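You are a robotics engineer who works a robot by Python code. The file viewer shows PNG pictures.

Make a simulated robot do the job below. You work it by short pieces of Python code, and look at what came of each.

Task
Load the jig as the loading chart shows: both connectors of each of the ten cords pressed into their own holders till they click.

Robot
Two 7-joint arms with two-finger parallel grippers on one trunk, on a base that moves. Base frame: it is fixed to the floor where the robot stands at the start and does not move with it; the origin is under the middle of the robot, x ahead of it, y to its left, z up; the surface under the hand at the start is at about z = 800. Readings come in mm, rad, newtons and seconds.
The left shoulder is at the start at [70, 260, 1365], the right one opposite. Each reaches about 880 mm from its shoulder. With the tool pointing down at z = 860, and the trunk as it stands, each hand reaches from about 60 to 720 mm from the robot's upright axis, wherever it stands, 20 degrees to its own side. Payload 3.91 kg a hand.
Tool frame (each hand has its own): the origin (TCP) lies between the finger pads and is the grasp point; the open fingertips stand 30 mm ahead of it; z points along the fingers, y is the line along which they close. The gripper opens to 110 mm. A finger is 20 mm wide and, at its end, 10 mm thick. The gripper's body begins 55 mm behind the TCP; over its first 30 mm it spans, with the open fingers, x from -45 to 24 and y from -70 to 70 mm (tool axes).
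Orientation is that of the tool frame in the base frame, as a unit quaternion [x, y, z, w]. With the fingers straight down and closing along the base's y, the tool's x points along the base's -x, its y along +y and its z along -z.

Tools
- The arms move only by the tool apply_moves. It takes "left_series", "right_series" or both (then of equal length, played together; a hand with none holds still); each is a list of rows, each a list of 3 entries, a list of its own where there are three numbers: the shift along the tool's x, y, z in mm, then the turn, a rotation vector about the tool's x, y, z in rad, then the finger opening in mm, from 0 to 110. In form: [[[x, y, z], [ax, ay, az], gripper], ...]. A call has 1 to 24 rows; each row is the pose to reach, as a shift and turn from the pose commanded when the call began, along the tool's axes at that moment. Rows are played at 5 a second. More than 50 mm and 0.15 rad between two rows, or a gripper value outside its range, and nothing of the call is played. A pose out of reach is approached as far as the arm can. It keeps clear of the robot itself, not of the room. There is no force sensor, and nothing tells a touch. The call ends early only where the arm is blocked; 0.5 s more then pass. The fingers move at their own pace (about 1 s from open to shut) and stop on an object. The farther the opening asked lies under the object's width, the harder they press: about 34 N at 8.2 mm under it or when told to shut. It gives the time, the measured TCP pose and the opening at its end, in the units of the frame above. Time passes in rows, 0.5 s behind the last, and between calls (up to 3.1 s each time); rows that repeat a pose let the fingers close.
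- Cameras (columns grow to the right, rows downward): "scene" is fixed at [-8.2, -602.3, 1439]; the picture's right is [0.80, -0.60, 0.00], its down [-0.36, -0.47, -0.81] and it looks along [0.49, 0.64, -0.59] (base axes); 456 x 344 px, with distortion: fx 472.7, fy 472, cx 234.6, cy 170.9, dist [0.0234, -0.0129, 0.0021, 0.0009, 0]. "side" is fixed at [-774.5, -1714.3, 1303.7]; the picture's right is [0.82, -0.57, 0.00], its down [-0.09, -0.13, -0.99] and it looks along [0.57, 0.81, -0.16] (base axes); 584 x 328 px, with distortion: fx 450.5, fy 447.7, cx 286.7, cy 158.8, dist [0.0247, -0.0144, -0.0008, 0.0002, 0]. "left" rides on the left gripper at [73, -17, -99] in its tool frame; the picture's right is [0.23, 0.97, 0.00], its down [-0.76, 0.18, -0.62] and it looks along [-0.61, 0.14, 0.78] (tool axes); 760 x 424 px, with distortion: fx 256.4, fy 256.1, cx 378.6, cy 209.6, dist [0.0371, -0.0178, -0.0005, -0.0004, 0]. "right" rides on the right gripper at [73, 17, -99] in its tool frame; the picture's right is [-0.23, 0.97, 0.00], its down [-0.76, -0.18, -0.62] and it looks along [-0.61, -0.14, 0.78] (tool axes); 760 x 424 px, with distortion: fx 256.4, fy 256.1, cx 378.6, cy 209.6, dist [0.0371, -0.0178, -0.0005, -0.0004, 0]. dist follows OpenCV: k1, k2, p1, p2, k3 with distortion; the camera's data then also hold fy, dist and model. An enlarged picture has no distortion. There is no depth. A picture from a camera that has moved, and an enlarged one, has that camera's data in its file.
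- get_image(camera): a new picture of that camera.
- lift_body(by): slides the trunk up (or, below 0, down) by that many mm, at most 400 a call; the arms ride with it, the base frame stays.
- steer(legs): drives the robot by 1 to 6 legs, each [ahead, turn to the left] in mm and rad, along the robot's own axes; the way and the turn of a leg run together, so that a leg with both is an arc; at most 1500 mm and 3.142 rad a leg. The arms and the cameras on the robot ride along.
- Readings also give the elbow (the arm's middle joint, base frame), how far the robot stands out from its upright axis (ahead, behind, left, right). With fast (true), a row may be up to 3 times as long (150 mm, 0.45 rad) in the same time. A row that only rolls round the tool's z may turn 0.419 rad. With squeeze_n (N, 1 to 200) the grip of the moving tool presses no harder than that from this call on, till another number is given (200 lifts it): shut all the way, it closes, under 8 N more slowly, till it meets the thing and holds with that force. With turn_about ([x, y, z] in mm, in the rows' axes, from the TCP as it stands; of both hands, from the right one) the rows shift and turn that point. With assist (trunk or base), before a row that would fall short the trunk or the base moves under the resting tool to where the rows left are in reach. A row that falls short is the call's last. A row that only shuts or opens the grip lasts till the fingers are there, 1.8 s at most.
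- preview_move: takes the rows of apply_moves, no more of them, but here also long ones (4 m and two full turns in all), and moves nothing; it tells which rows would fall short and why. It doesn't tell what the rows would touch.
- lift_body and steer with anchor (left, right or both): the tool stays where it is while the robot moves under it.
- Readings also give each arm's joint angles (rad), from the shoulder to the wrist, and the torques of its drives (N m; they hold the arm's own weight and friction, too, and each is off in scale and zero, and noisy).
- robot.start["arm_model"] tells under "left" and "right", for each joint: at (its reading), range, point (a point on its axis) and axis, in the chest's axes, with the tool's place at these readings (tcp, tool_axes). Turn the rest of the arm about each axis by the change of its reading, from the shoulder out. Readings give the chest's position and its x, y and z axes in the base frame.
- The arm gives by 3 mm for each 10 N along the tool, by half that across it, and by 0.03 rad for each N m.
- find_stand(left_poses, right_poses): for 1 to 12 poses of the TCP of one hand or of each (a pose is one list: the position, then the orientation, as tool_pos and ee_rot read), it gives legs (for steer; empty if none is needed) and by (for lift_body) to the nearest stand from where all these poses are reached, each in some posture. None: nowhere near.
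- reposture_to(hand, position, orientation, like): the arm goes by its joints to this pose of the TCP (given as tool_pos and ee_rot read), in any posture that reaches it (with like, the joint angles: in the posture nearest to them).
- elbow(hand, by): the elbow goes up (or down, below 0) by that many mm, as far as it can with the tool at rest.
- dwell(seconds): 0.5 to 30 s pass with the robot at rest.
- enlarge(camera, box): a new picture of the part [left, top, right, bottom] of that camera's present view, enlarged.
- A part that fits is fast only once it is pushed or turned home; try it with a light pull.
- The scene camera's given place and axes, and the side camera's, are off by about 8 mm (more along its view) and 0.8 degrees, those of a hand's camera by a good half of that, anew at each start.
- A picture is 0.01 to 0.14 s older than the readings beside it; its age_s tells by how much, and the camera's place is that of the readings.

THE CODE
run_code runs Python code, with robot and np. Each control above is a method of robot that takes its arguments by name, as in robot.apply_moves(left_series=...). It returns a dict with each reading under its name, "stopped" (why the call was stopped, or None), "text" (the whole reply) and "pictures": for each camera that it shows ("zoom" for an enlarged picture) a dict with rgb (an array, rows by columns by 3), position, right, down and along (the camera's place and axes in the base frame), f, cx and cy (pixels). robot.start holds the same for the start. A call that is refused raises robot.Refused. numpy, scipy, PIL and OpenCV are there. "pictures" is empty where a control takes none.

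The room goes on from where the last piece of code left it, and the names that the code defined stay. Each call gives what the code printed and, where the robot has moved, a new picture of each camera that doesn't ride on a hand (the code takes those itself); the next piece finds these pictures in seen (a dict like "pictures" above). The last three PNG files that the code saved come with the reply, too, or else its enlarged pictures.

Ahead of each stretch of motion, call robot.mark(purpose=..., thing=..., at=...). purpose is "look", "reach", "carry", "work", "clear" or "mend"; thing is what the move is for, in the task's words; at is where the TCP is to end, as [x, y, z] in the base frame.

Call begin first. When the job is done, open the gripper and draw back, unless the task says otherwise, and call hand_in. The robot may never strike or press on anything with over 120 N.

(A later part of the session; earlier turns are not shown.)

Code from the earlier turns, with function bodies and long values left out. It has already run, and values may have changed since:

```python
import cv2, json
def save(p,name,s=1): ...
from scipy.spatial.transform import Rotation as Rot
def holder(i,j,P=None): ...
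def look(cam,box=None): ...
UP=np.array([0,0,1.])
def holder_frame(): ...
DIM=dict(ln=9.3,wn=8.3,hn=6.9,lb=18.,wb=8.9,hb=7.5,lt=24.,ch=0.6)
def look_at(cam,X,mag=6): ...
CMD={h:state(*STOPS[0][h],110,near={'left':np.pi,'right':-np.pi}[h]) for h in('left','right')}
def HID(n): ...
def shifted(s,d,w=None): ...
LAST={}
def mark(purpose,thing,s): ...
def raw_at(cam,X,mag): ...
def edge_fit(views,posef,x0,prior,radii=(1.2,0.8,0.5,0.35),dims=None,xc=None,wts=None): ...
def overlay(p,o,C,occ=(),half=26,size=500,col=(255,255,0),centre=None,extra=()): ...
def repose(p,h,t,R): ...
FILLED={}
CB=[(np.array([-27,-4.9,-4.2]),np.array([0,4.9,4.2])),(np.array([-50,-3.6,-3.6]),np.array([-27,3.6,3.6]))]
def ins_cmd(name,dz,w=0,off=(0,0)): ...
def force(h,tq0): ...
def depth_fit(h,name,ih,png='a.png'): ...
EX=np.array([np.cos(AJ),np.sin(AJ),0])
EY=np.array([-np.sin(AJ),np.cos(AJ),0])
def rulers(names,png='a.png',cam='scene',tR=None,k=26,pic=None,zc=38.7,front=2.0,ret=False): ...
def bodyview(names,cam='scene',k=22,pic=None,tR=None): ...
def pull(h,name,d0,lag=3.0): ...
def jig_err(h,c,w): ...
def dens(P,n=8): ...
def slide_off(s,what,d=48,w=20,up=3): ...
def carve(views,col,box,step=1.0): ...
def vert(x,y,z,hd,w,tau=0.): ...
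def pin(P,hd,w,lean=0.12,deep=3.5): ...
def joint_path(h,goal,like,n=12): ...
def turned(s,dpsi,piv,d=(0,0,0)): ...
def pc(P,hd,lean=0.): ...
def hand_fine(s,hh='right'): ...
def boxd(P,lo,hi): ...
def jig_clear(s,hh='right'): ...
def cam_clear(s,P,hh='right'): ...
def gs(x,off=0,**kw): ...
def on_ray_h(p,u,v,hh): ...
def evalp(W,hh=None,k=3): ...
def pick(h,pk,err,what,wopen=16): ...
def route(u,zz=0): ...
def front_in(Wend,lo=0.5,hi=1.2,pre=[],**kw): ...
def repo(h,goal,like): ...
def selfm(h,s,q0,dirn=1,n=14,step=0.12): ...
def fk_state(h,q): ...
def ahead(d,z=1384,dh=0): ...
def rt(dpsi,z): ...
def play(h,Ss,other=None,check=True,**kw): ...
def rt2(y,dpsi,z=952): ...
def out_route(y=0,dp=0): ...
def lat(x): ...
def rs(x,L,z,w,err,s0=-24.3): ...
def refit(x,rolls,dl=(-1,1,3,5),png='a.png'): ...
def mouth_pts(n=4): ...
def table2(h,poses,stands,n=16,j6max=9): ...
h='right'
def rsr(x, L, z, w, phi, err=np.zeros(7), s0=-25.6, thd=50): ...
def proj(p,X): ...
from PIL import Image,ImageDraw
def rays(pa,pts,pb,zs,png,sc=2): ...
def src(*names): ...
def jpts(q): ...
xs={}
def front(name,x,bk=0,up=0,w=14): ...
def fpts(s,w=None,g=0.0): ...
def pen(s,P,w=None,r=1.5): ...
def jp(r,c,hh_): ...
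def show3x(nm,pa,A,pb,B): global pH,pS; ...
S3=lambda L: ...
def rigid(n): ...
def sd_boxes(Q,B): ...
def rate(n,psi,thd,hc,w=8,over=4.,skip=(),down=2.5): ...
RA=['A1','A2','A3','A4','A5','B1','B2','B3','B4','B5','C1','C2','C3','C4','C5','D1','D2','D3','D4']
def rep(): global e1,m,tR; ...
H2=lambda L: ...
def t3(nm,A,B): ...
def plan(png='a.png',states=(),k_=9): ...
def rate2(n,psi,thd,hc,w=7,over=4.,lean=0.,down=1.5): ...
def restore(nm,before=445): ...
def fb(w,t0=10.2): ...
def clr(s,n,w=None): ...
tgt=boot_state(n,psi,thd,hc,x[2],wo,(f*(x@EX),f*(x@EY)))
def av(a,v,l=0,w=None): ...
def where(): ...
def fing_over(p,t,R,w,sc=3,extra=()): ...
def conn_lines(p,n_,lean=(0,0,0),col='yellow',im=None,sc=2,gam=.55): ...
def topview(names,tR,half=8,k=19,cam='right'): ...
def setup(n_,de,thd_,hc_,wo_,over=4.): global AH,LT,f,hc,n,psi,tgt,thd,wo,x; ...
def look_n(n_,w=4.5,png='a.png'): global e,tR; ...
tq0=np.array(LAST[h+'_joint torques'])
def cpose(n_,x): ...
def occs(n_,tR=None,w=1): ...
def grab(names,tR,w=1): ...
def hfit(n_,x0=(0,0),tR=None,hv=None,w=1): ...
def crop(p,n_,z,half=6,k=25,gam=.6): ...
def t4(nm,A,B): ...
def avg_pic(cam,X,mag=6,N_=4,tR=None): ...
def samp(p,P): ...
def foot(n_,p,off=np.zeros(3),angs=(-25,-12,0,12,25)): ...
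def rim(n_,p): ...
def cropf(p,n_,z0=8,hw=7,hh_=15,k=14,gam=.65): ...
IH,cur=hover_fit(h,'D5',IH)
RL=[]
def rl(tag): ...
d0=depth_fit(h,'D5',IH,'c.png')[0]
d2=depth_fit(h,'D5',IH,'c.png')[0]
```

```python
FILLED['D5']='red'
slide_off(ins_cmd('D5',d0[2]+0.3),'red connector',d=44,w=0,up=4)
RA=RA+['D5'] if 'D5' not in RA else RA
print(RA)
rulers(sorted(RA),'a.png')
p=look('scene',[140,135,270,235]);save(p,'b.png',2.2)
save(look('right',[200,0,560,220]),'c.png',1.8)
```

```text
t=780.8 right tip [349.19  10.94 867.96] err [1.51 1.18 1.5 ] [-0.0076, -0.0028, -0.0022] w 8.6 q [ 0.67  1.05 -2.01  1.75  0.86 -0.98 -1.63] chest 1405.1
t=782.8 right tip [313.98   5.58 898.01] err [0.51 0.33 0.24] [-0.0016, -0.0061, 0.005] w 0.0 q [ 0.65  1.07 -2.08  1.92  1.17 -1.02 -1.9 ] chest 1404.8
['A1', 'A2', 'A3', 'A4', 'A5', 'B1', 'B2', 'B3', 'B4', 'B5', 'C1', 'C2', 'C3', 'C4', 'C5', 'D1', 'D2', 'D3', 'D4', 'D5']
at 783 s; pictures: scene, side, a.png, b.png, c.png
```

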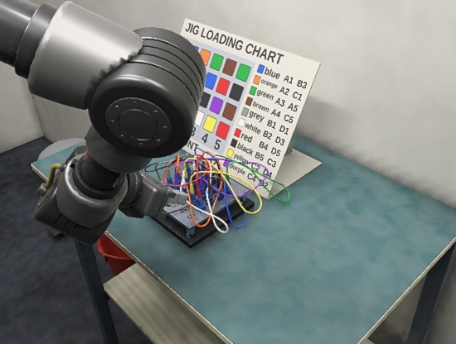

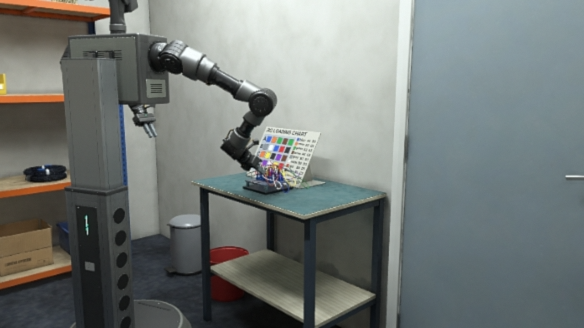

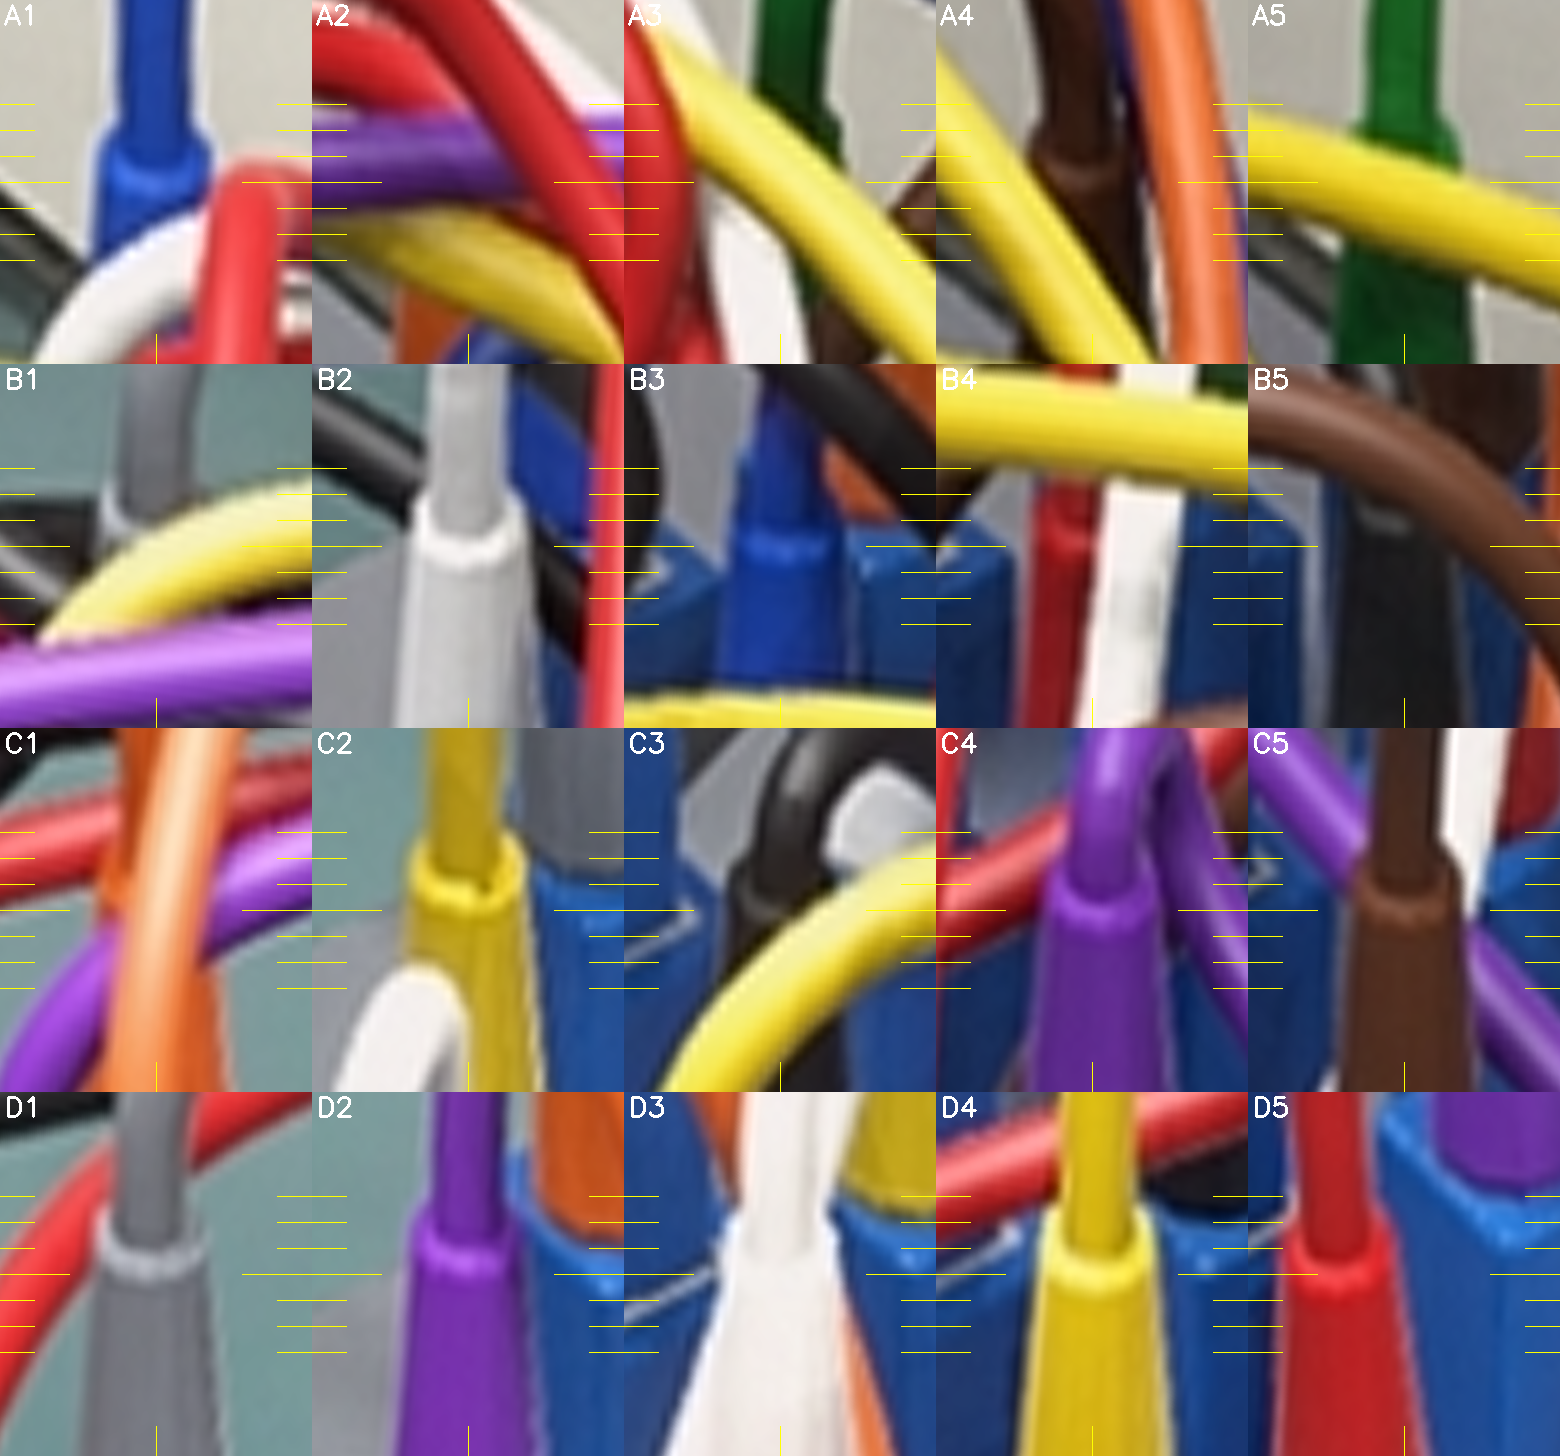

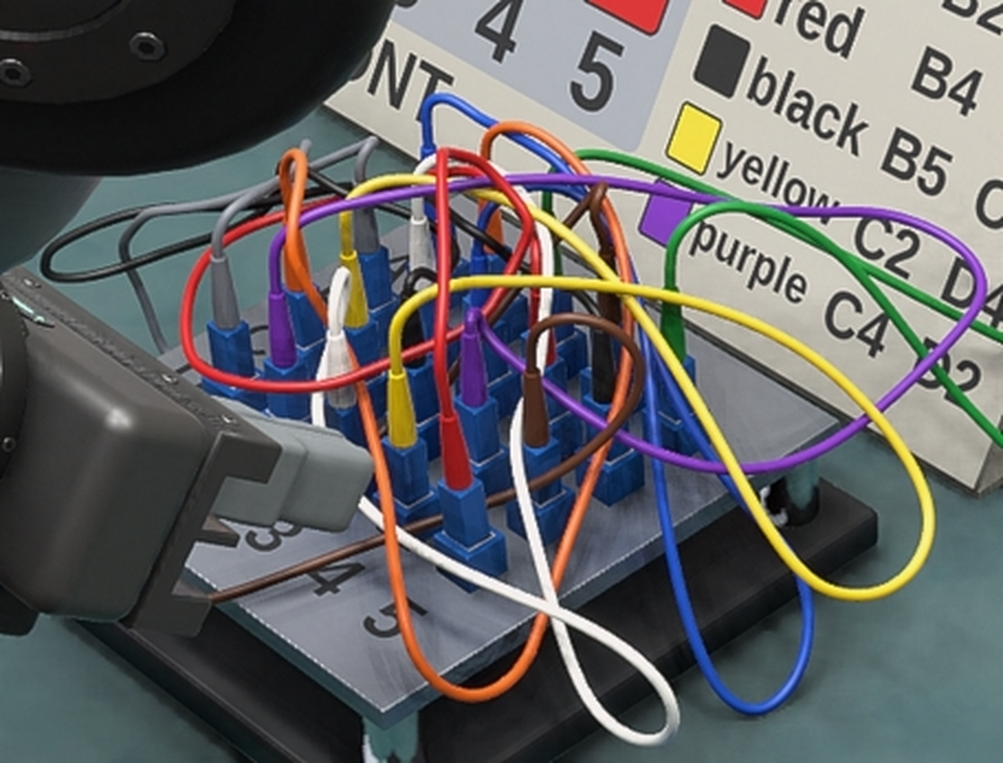

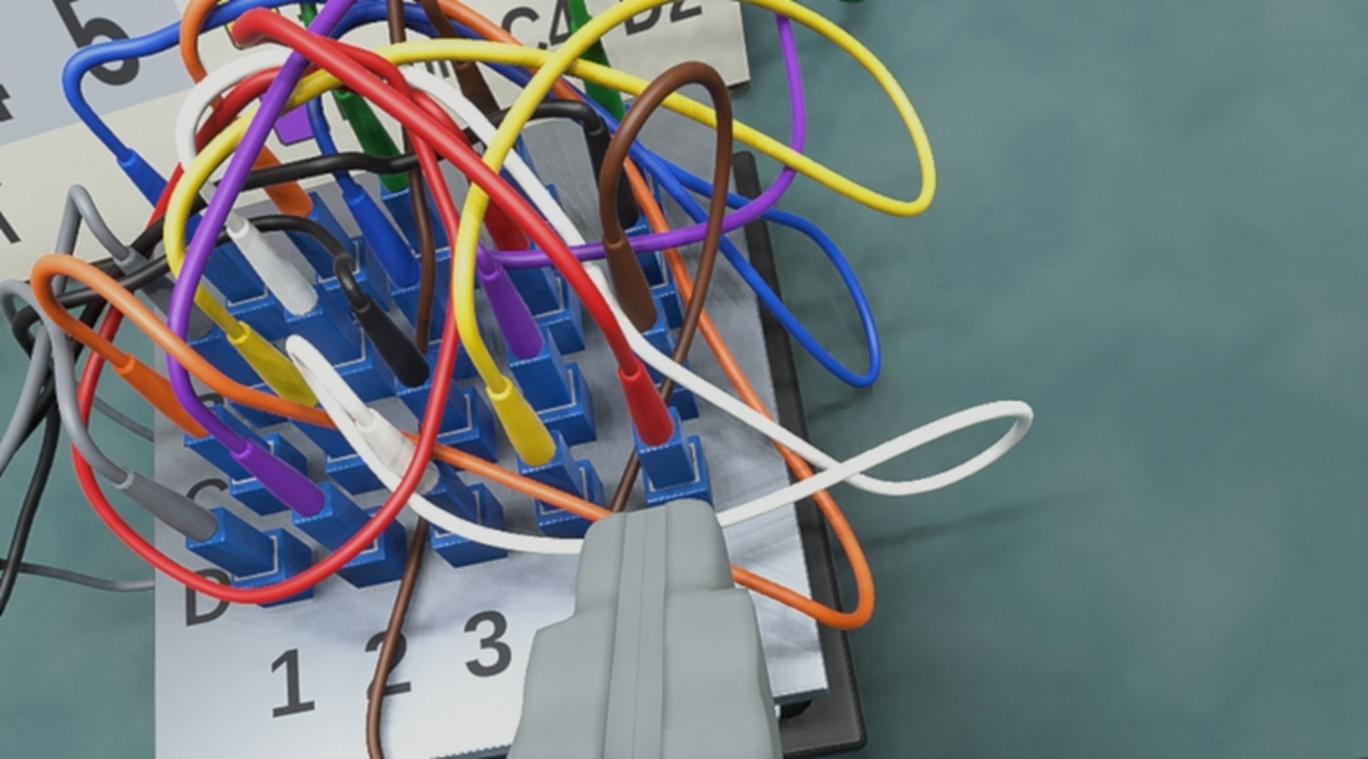

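```python
for n in ['topview','bodyview','solve_top','conn_lines','setup','av','where','look_n']: src(n)
e,tR=jig_err(h,holder(*HID('C4')),0.0)
```

```text
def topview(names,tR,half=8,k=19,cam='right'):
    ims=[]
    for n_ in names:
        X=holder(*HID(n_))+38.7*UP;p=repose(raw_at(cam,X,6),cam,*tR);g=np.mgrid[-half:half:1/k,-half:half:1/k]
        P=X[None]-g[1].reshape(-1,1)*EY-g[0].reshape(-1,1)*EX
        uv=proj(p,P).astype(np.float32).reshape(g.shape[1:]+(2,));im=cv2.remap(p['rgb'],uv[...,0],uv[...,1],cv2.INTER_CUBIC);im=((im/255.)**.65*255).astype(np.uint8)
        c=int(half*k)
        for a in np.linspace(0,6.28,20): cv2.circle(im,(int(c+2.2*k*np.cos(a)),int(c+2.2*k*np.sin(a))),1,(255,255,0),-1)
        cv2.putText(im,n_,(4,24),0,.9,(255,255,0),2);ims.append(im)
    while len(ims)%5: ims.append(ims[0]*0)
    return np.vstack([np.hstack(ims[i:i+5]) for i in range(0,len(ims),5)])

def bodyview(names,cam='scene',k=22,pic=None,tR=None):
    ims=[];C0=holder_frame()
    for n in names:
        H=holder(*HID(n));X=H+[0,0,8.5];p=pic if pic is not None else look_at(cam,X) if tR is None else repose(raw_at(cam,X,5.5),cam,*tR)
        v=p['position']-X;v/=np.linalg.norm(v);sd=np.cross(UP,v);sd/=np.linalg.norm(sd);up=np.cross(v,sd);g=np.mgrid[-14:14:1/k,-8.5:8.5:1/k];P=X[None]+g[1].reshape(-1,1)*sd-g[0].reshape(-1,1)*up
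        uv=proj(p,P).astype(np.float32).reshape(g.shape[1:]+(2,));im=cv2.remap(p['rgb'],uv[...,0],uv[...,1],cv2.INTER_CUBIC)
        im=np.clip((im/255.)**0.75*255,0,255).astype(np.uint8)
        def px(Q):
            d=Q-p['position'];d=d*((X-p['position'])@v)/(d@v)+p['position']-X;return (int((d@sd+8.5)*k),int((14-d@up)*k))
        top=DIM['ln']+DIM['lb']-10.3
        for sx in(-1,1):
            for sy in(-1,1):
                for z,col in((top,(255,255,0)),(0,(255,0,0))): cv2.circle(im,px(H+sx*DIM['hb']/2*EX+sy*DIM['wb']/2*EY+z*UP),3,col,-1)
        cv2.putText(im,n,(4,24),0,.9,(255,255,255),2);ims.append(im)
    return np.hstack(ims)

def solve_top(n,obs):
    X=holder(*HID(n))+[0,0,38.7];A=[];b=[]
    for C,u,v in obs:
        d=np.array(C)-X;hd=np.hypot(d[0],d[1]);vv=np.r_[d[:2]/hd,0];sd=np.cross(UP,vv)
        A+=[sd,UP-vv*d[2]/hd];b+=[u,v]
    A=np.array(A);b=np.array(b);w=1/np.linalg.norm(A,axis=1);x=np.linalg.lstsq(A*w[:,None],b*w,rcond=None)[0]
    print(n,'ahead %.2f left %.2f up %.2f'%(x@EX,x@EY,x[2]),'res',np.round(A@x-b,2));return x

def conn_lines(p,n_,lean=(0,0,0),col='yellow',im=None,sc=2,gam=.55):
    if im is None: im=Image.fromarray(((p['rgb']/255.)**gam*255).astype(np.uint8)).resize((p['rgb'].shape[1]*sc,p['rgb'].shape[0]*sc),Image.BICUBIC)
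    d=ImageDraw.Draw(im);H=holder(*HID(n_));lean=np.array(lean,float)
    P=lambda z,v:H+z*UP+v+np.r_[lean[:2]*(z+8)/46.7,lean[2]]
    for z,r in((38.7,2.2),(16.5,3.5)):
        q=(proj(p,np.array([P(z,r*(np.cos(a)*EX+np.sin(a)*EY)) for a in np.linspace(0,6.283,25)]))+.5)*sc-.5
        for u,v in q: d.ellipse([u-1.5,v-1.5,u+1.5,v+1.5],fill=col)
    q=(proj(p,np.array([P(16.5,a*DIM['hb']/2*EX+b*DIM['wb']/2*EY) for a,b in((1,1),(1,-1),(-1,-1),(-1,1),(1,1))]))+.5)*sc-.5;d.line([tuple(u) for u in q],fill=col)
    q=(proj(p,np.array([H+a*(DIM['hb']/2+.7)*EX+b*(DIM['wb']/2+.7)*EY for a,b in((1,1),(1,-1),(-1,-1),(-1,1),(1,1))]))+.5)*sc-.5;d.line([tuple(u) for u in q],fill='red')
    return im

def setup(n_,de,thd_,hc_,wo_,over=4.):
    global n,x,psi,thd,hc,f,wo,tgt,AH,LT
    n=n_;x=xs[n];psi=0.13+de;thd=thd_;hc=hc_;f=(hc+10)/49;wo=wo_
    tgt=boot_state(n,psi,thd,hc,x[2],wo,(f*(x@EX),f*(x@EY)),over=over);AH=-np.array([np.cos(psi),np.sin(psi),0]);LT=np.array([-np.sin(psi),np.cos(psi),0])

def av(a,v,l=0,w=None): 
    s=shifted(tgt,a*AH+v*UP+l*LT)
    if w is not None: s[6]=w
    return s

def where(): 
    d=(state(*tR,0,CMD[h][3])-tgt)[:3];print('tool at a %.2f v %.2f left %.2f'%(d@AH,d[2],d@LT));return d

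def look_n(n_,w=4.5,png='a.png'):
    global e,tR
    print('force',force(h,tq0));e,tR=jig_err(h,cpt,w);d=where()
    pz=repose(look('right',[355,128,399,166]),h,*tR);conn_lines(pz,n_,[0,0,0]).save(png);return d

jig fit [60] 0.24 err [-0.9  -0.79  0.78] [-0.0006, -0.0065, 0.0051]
at 783 s; pictures: 6638_zoom.png
```

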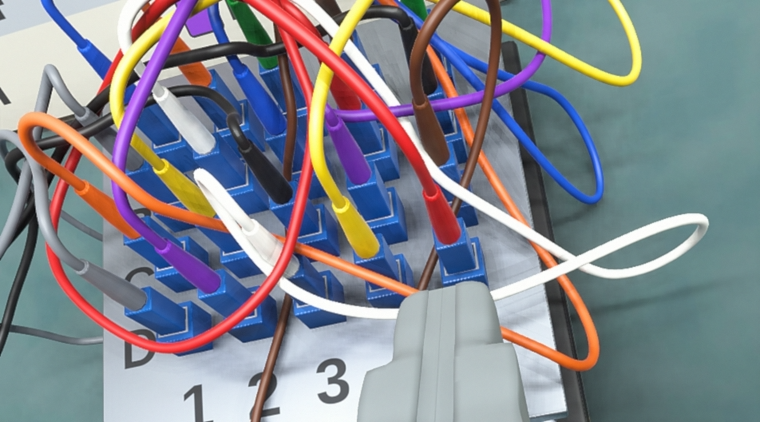

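```python
N=['D5','D4','C4','C5','B5']
im1=rulers(N,cam='right',tR=tR,ret=True);im2=rulers(N,cam='side',ret=True);im3=rulers(N,ret=True)
g_=lambda im:((im/255.)**.7*255).astype(np.uint8)
Image.fromarray(np.vstack([g_(im1),g_(im2),g_(im3)])).save('a.png')
Image.fromarray(bodyview(['D5','D4','C4','B5'])).save('b.png')
Image.fromarray(bodyview(['D5','D4','C4','D2'],cam='right',tR=tR)).save('c.png')
print(repose(raw_at(h,holder(*HID('C4')),5),h,*tR)['position'])
```

```text
[ 258.52  -20.45 1028.52]
at 783 s; pictures: a.png, b.png, c.png
```

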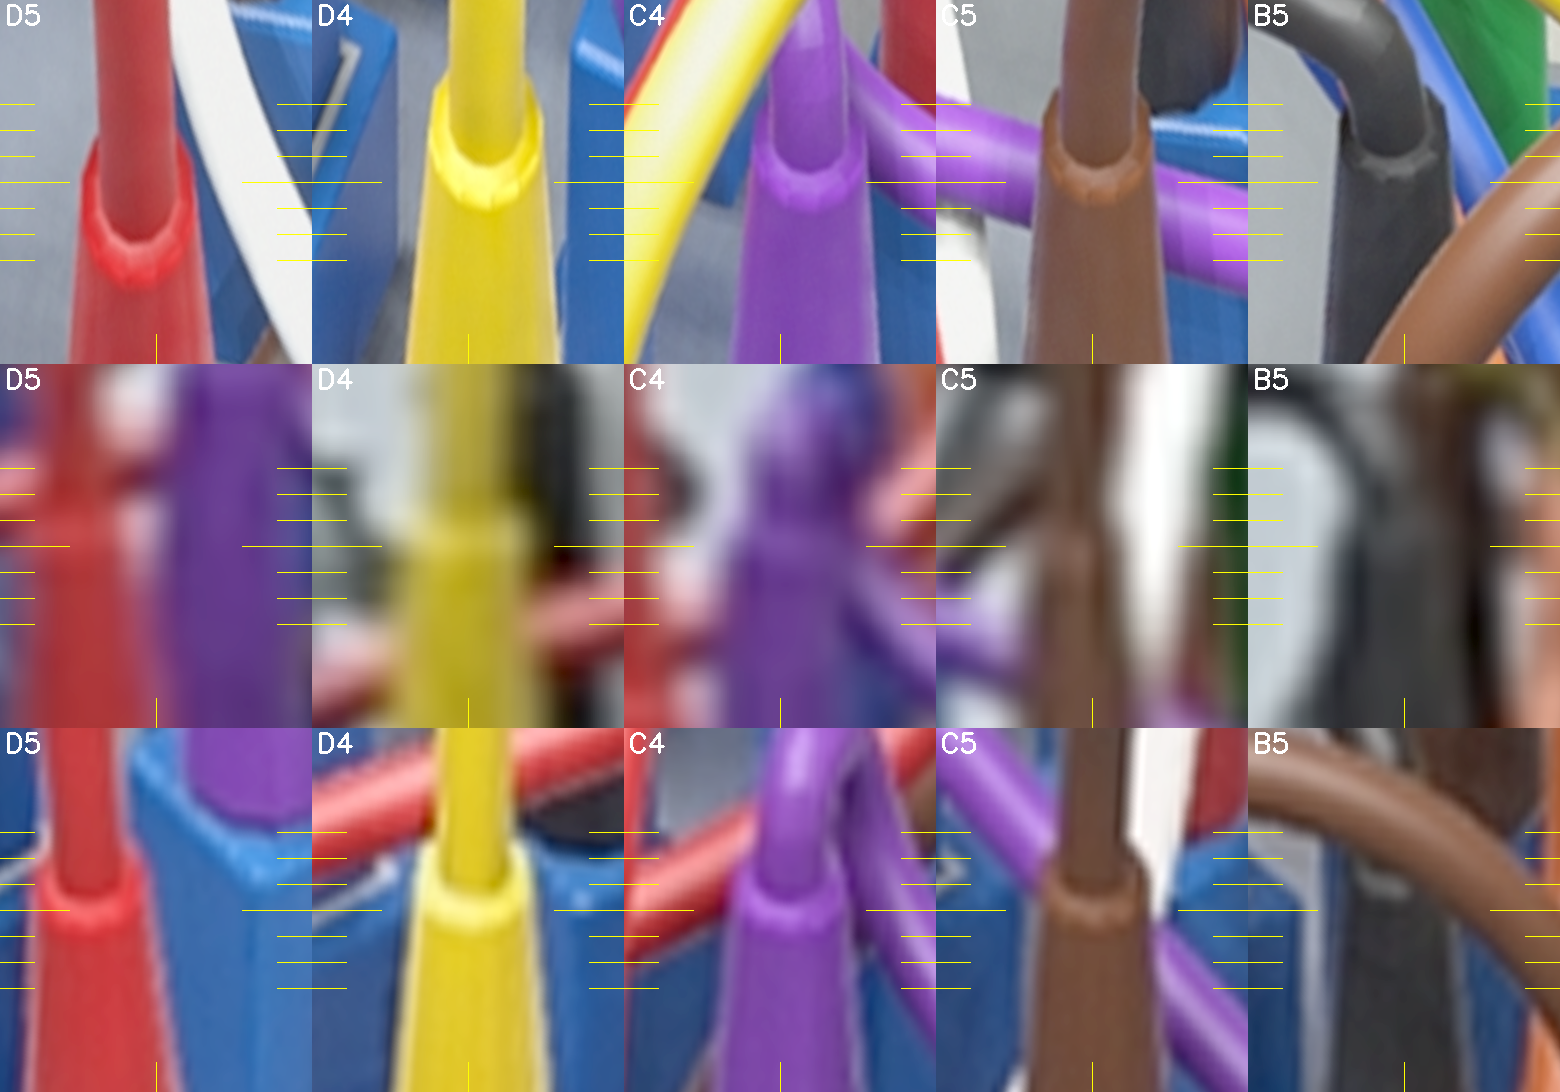

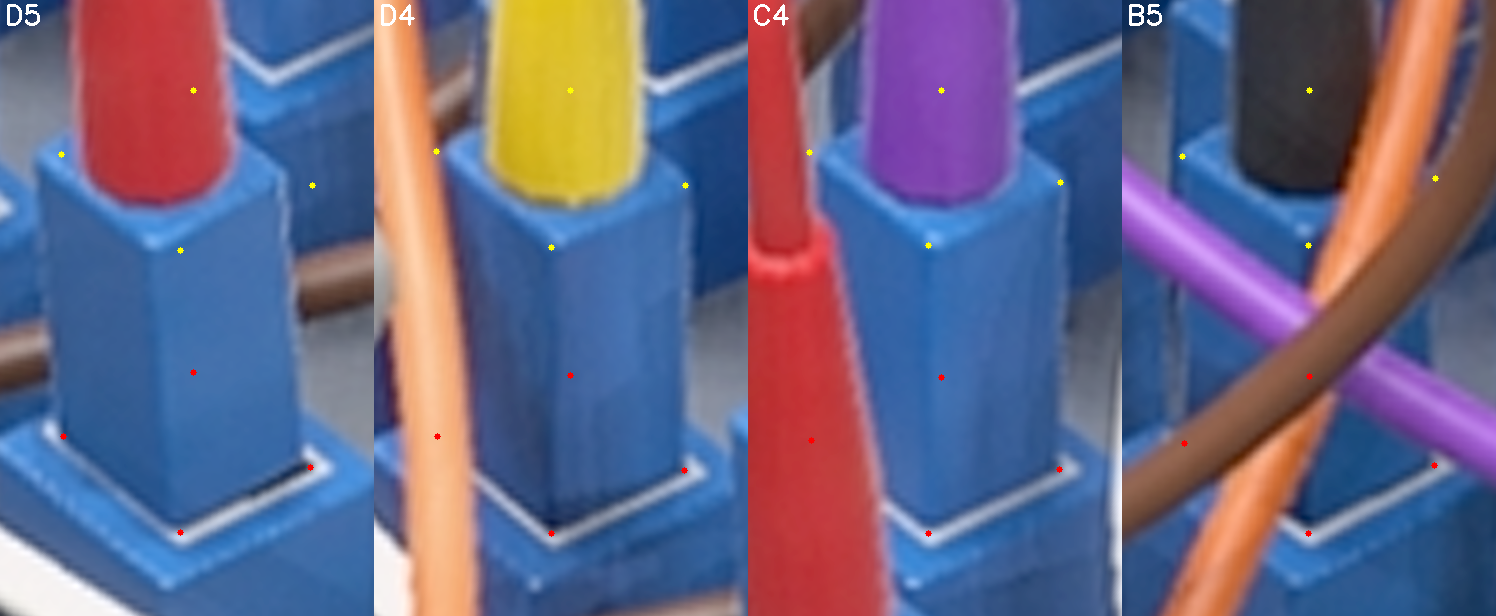

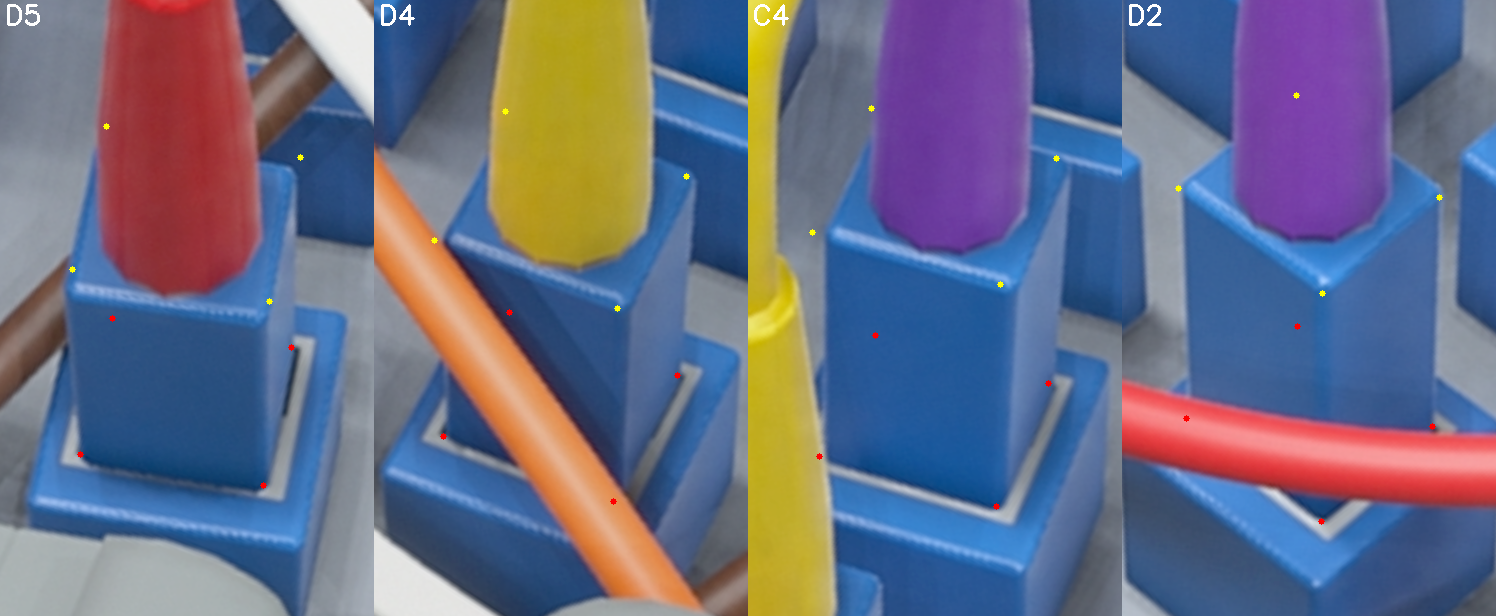

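```python
for n_ in ['edge_fit','overlay','conn_pts','boot_state','filled_occ','finger_boxes','score']:
    try: src(n_)
    except Exception as ex: print(n_,ex)
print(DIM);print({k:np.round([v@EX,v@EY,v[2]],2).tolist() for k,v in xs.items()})
```

```text
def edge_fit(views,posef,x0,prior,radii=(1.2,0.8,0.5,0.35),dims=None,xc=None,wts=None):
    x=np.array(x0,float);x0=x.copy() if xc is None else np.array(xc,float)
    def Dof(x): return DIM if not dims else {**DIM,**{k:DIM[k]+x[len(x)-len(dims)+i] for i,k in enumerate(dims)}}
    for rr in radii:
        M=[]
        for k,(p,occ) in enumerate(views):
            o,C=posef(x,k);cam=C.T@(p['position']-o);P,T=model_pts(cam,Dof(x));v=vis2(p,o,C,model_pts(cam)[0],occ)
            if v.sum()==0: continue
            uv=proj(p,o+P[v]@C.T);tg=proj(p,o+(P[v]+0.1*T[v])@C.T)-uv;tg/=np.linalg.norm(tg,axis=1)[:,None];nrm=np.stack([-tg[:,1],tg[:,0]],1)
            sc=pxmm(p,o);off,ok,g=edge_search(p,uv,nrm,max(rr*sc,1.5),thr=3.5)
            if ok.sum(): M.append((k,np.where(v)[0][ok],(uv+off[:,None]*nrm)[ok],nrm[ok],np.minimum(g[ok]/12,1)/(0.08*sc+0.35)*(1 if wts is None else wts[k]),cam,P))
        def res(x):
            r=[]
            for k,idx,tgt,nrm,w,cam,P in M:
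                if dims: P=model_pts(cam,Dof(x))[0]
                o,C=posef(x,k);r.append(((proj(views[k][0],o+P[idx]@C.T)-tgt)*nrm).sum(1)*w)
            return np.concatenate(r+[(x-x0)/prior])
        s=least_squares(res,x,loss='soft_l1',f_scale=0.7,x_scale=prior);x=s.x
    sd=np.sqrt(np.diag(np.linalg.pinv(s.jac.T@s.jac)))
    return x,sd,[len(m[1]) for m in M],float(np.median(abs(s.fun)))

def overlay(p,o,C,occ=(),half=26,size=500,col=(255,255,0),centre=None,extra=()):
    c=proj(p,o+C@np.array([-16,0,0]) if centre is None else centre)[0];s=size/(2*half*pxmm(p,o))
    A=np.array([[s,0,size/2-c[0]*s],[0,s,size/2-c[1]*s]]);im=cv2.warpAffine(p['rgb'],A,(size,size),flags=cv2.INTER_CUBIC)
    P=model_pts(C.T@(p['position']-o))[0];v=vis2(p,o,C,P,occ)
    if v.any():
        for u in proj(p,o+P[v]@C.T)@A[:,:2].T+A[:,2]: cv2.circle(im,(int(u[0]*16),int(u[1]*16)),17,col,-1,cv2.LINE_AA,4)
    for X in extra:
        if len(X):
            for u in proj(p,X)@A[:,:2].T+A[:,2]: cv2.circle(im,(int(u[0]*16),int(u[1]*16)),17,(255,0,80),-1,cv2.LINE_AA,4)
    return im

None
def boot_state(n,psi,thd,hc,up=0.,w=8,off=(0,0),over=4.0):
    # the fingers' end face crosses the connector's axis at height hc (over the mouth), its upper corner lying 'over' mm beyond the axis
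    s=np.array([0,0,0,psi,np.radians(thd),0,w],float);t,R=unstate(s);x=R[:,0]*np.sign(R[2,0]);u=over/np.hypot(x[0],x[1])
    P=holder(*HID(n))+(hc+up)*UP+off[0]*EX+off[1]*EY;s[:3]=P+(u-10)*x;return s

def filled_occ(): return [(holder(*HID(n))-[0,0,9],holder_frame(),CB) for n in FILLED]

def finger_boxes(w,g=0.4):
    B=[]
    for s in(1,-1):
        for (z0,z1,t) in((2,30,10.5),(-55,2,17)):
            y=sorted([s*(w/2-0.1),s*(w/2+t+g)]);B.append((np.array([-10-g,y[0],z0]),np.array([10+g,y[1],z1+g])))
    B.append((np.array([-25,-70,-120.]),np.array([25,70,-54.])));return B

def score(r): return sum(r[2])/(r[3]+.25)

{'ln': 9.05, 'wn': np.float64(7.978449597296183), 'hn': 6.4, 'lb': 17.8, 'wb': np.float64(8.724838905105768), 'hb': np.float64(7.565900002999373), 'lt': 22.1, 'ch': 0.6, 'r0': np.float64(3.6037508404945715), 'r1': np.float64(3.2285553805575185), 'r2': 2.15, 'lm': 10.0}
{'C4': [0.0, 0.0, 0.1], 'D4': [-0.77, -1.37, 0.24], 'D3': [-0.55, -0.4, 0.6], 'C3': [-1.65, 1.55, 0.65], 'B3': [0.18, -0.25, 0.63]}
at 783 s; pictures: none, as the robot has not moved
```

```python
def cpose(n_,x):
    HF=holder_frame();H=holder(*HID(n_));rv=np.cross(UP,(x[0]*EX+x[1]*EY))/44.+x[3]*UP;Q=Rot.from_rotvec(rv).as_matrix()
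    piv=H+(-5.3+x[2])*UP+x[4]*EX+x[5]*EY
    return piv+Q@(-5.0*UP),Q@HF
def cfit(n_,pics,starts=((0,0,0),(0,0,.8)),wts=None):
    H=holder(*HID(n_));HF=holder_frame()
    occ=[(holder(*HID(m))-[0,0,10],HF,CB) for m in FILLED if m!=n_]+[(H,HF,[(np.array([0.,-7,-7]),np.array([14.,7,7]))])]
    views=[(p,occ+oc) for p,oc in pics];best=None;pr=np.array([2,2,1.,.02,.15,.15])
    for s in starts:
        r=edge_fit(views,lambda x,k:cpose(n_,x),np.r_[s,0,0,0],pr,radii=(.9,.6,.45,.35,.25),xc=np.r_[0,0,.3,0,0,0],wts=wts);sc=sum(r[2])/(r[3]+.3)
        if best is None or sc>best[0]: best=sc,r
    x,sd,cnt,m=best[1];print(n_,'ahead %5.2f left %5.2f up %5.2f'%tuple(x[:3]),np.round(x[3:],2),'sd',np.round(sd[:3],2),cnt,round(m,2))
    return x,[overlay(p,*cpose(n_,x),oc,half=22,size=380,centre=H+20*UP) for p,oc in views]
print(np.round(holder_frame(),2))
PH0={};PS0={}
for n_ in RA:
    X=holder(*HID(n_))+20*UP;PH0[n_]=repose(raw_at(h,X,5.0),h,*tR);PS0[n_]=look_at('scene',X)
tR0=tR
XF={};ims=[]
for n_,st_ in(('D5',((-3,.4,1),(-2.5,.4,.3))),('D4',None),('C4',((0,-1,.5),(0,0,0))),('D2',None),('D1',None),('C5',None),('C2',None),('B2',None)):
    XF[n_],im=cfit(n_,[(PH0[n_],[]),(PS0[n_],[])],**({'starts':st_} if st_ else {}));ims+=im
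Image.fromarray(np.vstack([np.hstack(ims[i:i+4]) for i in range(0,16,4)])).save('a.png')
```

```text
[[-0.    0.13 -0.99]
 [-0.   -0.99 -0.13]
 [-1.    0.   -0.  ]]
D5 ahead -3.07 left  0.24 up  1.03 [-0.   -0.04 -0.16] sd [0.16 0.08 0.08] [74, 81] 0.46
D4 ahead -0.32 left -0.71 up  1.68 [ 0.01 -0.14 -0.25] sd [0.12 0.09 0.08] [89, 92] 0.43
C4 ahead -0.55 left -1.28 up  0.55 [ 0.01 -0.05 -0.15] sd [0.18 0.1  0.09] [64, 52] 0.37
D2 ahead -0.01 left -0.22 up  0.41 [ 0.02  0.05 -0.  ] sd [0.21 0.22 0.16] [67, 78] 0.53
D1 ahead -0.65 left -0.50 up  0.42 [-0.03  0.   -0.04] sd [0.22 0.29 0.21] [70, 79] 0.41
C5 ahead -0.09 left  0.01 up -0.20 [ 0.01 -0.03 -0.16] sd [0.18 0.1  0.08] [49, 68] 0.41
C2 ahead  0.35 left  0.33 up  0.26 [ 0.04  0.02 -0.08] sd [0.26 0.22 0.14] [37, 53] 0.43
B2 ahead -0.19 left -0.37 up  0.53 [ 0.04 -0.11 -0.11] sd [0.25 0.2  0.12] [57, 48] 0.42
at 783 s; pictures: a.png
```

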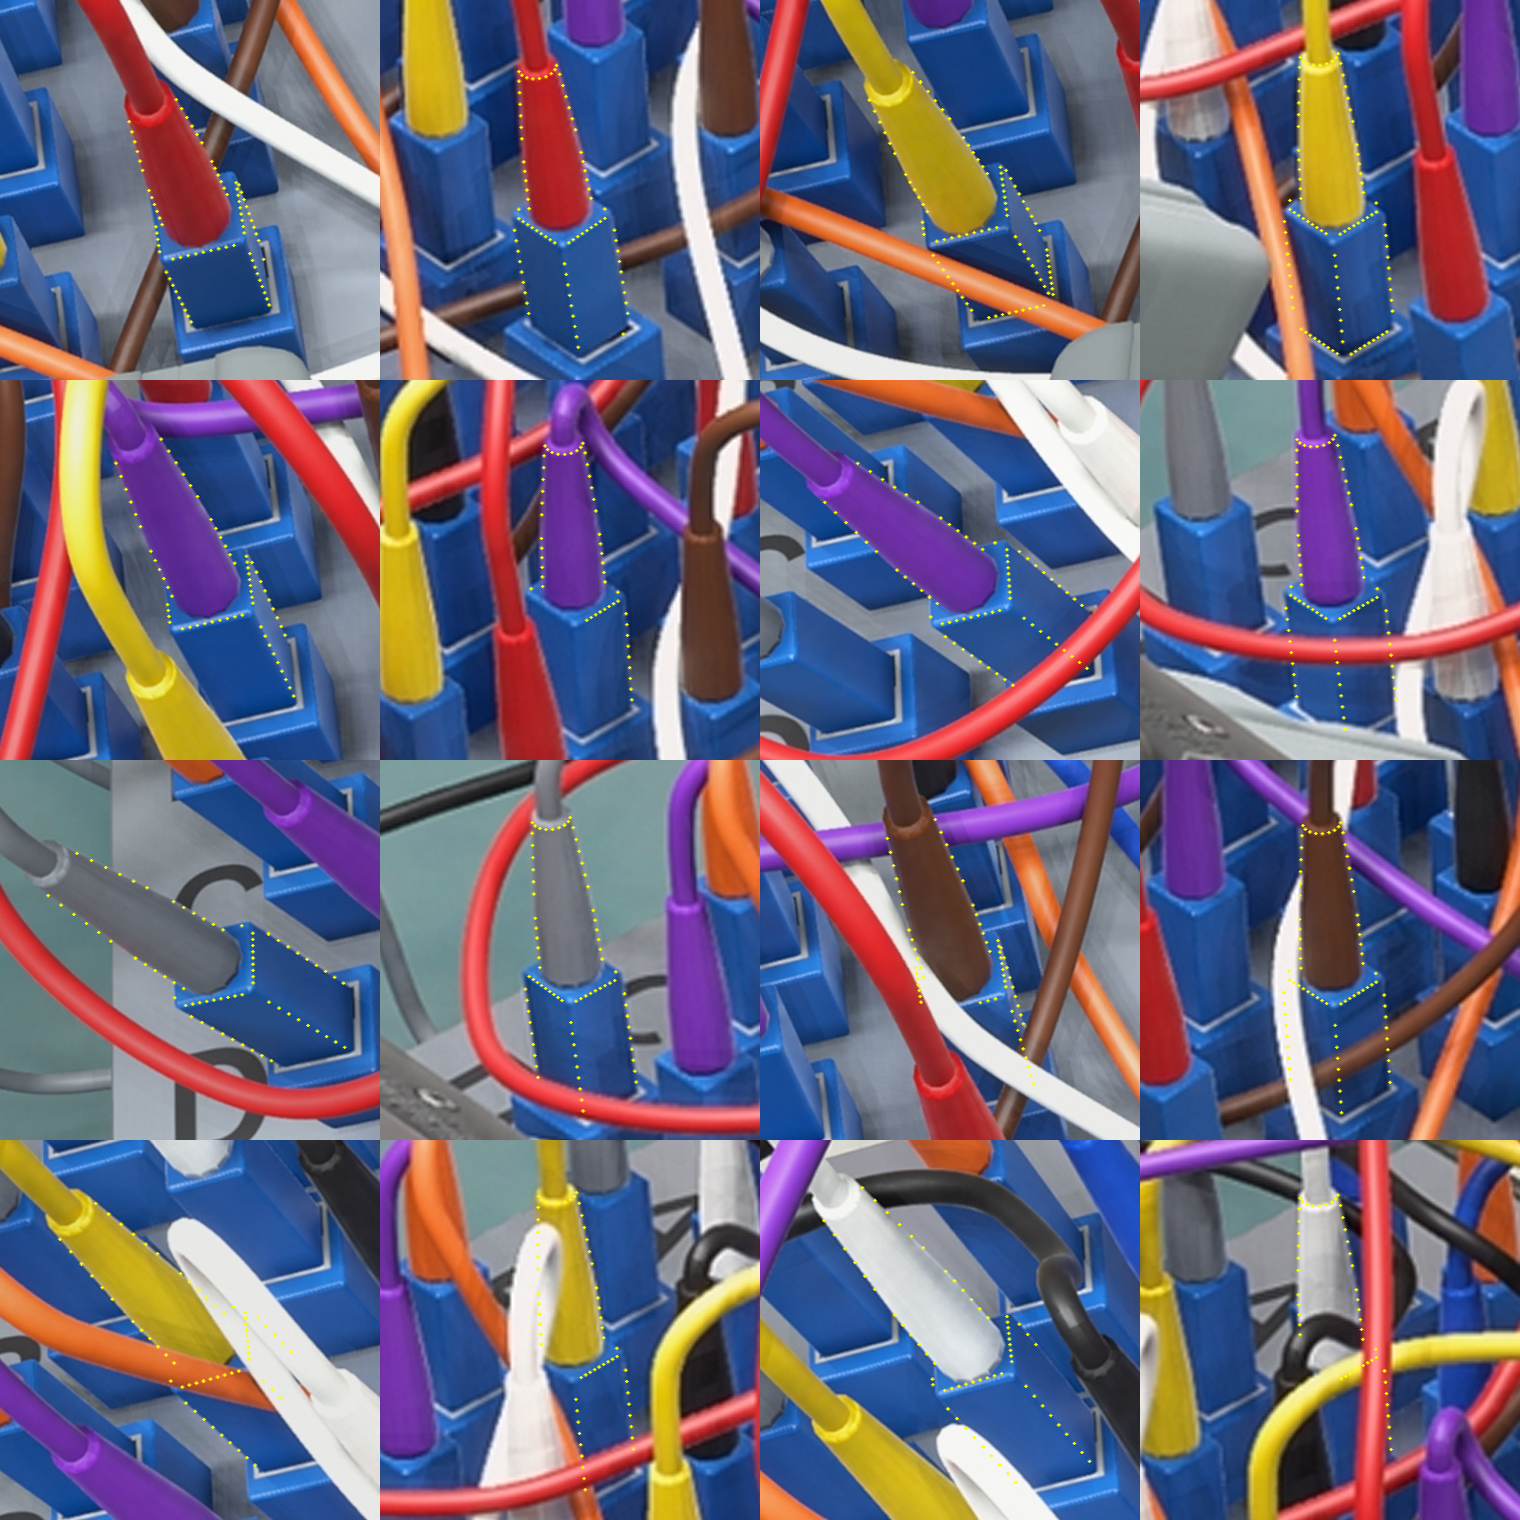

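```python
xs['D5']=-3.0*EX+0.3*EY+1.0*UP
setup('D5',0,51,26.5,12);cpt=holder(*HID('C4'));ef=e.copy();print(np.round(tgt,2),np.round(CMD[h],2))
mark('mend','red connector in D5',tgt)
S=[av(27,12,0,12)-ef,av(19,9,0,12)-ef,av(11,5.5,0,12)-ef,av(4.5,2.4,0,12)-ef,av(1,0.5,0,12)-ef,av(0,0,0,12)-ef]
play(h,S,squeeze_n=200)
tq0=np.array(LAST[h+'_joint torques'])
d=look_n('D5',w=12)
RL=[];rl('open')
p=look('scene',[165,160,235,215]);save(p,'c.png',2)
```

```text
[346.14   9.52 883.28   0.13   0.89   0.    12.  ] [313.46   5.26 897.76   0.13   0.9   -0.     0.  ]
t=784.3 right tip [347.78  11.25 881.86] err [ 0.74  0.94 -0.64] [0.003, -0.0055, -0.0] w 11.9 q [ 0.71  1.08 -2.03  1.81  0.86 -1.   -1.65] chest 1404.8
force [0. 0. 0.]
jig fit [30] 0.14 err [-0.32 -0.17  0.09] [0.0013, -0.0056, 0.0008]
tool at a -0.66 v -0.69 left 0.54
at 784 s; pictures: scene, side, a.png, b.png, c.png
```

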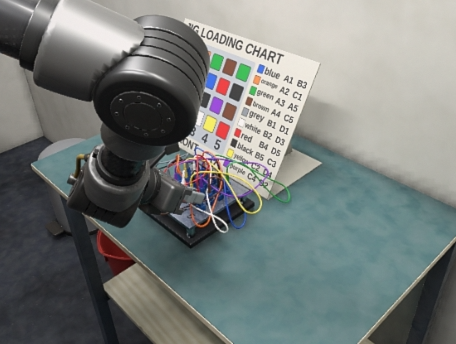

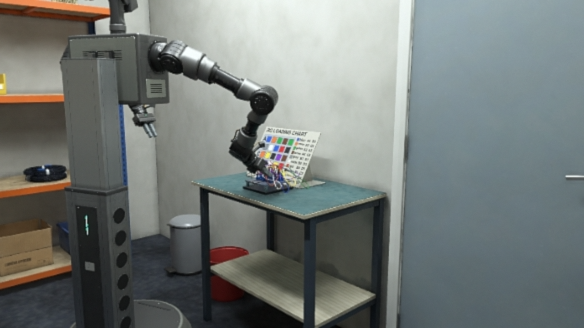

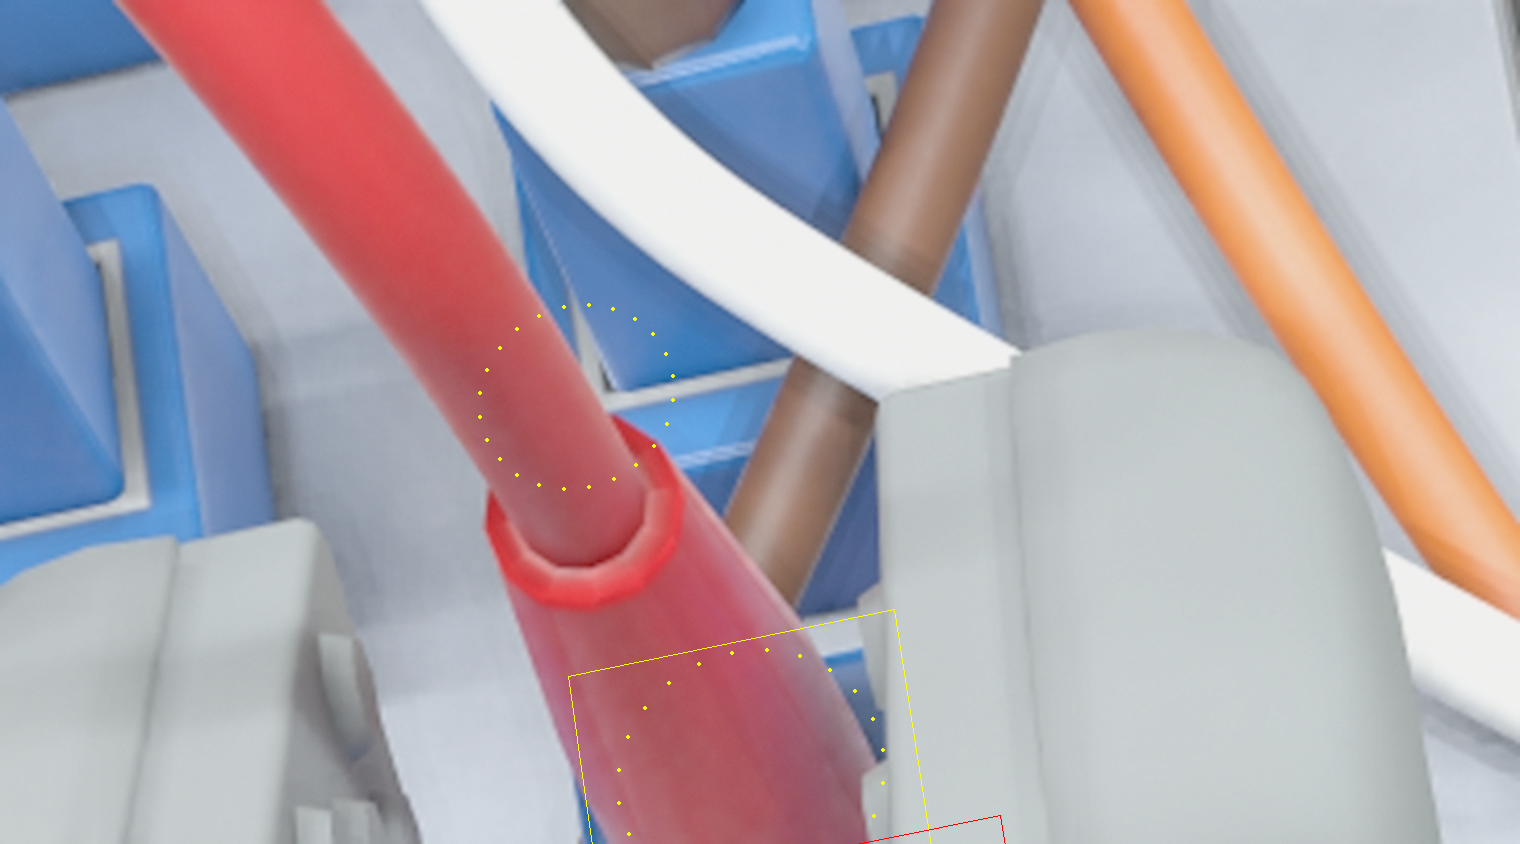

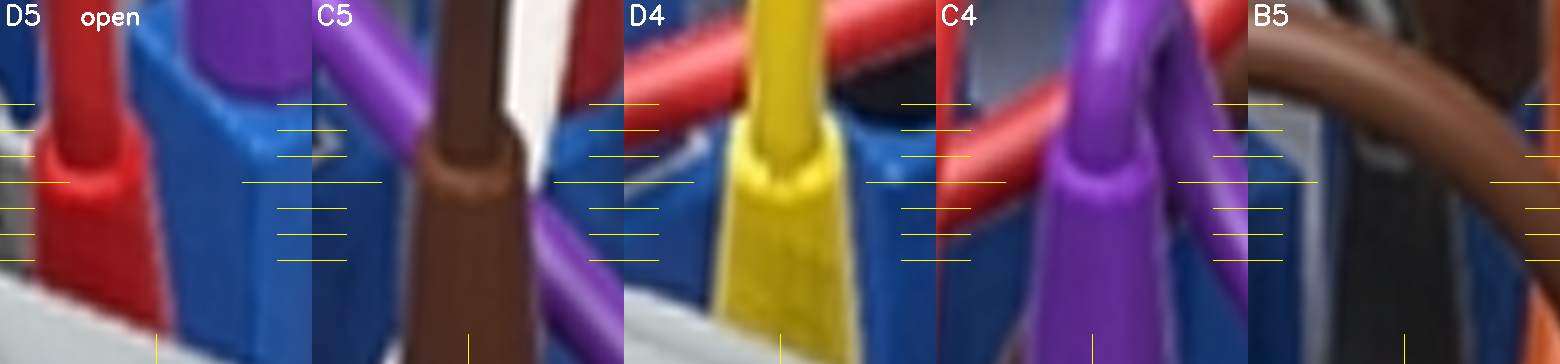

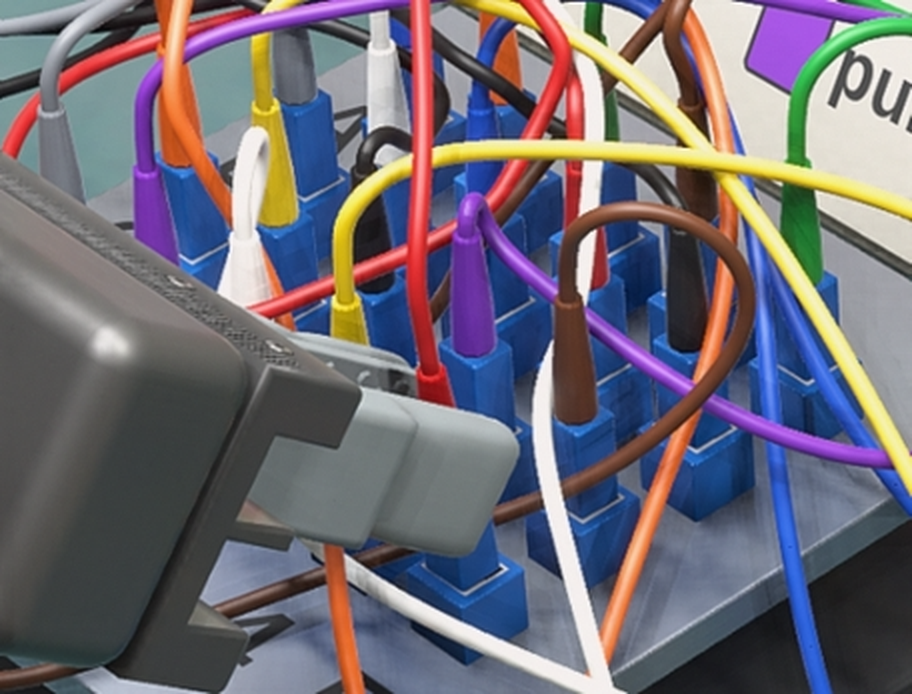

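```python
ef=e.copy()
s0_=av(-0.6,-0.7,0,12)-ef
mark('work','red connector in D5',tgt)
play(h,[s0_,shifted(s0_,0,0)],check=False)
d=look_n('D5',w=5);rl('pinch')
play(h,[av(-0.6,0.8,0,0)-ef,av(-0.6,2.3,0,0)-ef],check=False)
d=look_n('D5',w=5);rl('pull3')
```

```text
t=785.0 right tip [347.72  11.05 881.74] err [ 0.67  1.28 -0.75] [-0.0039, -0.0049, -0.0039] w 4.7 q [ 0.7   1.08 -2.02  1.81  0.86 -1.   -1.65] chest 1404.8
force [ 1.41  0.43 -1.97]
jig fit [38] 0.16 err [-0.39  0.12 -0.  ] [-0.0053, -0.0051, -0.0025]
tool at a -0.57 v -0.79 left 0.30
t=785.8 right tip [348.2    9.14 881.97] err [ 1.15 -0.63 -3.52] [-0.0049, -0.0097, 0.0014] w 4.7 q [ 0.71  1.08 -2.02  1.82  0.84 -1.   -1.64] chest 1406.3
force [2.68 0.39 4.92]
jig fit [40] 0.19 err [ 0.04 -0.01 -2.95] [-0.0041, -0.01, 0.0012]
tool at a -0.98 v -0.74 left 0.11
at 786 s; pictures: scene, side, a.png, b.png
```

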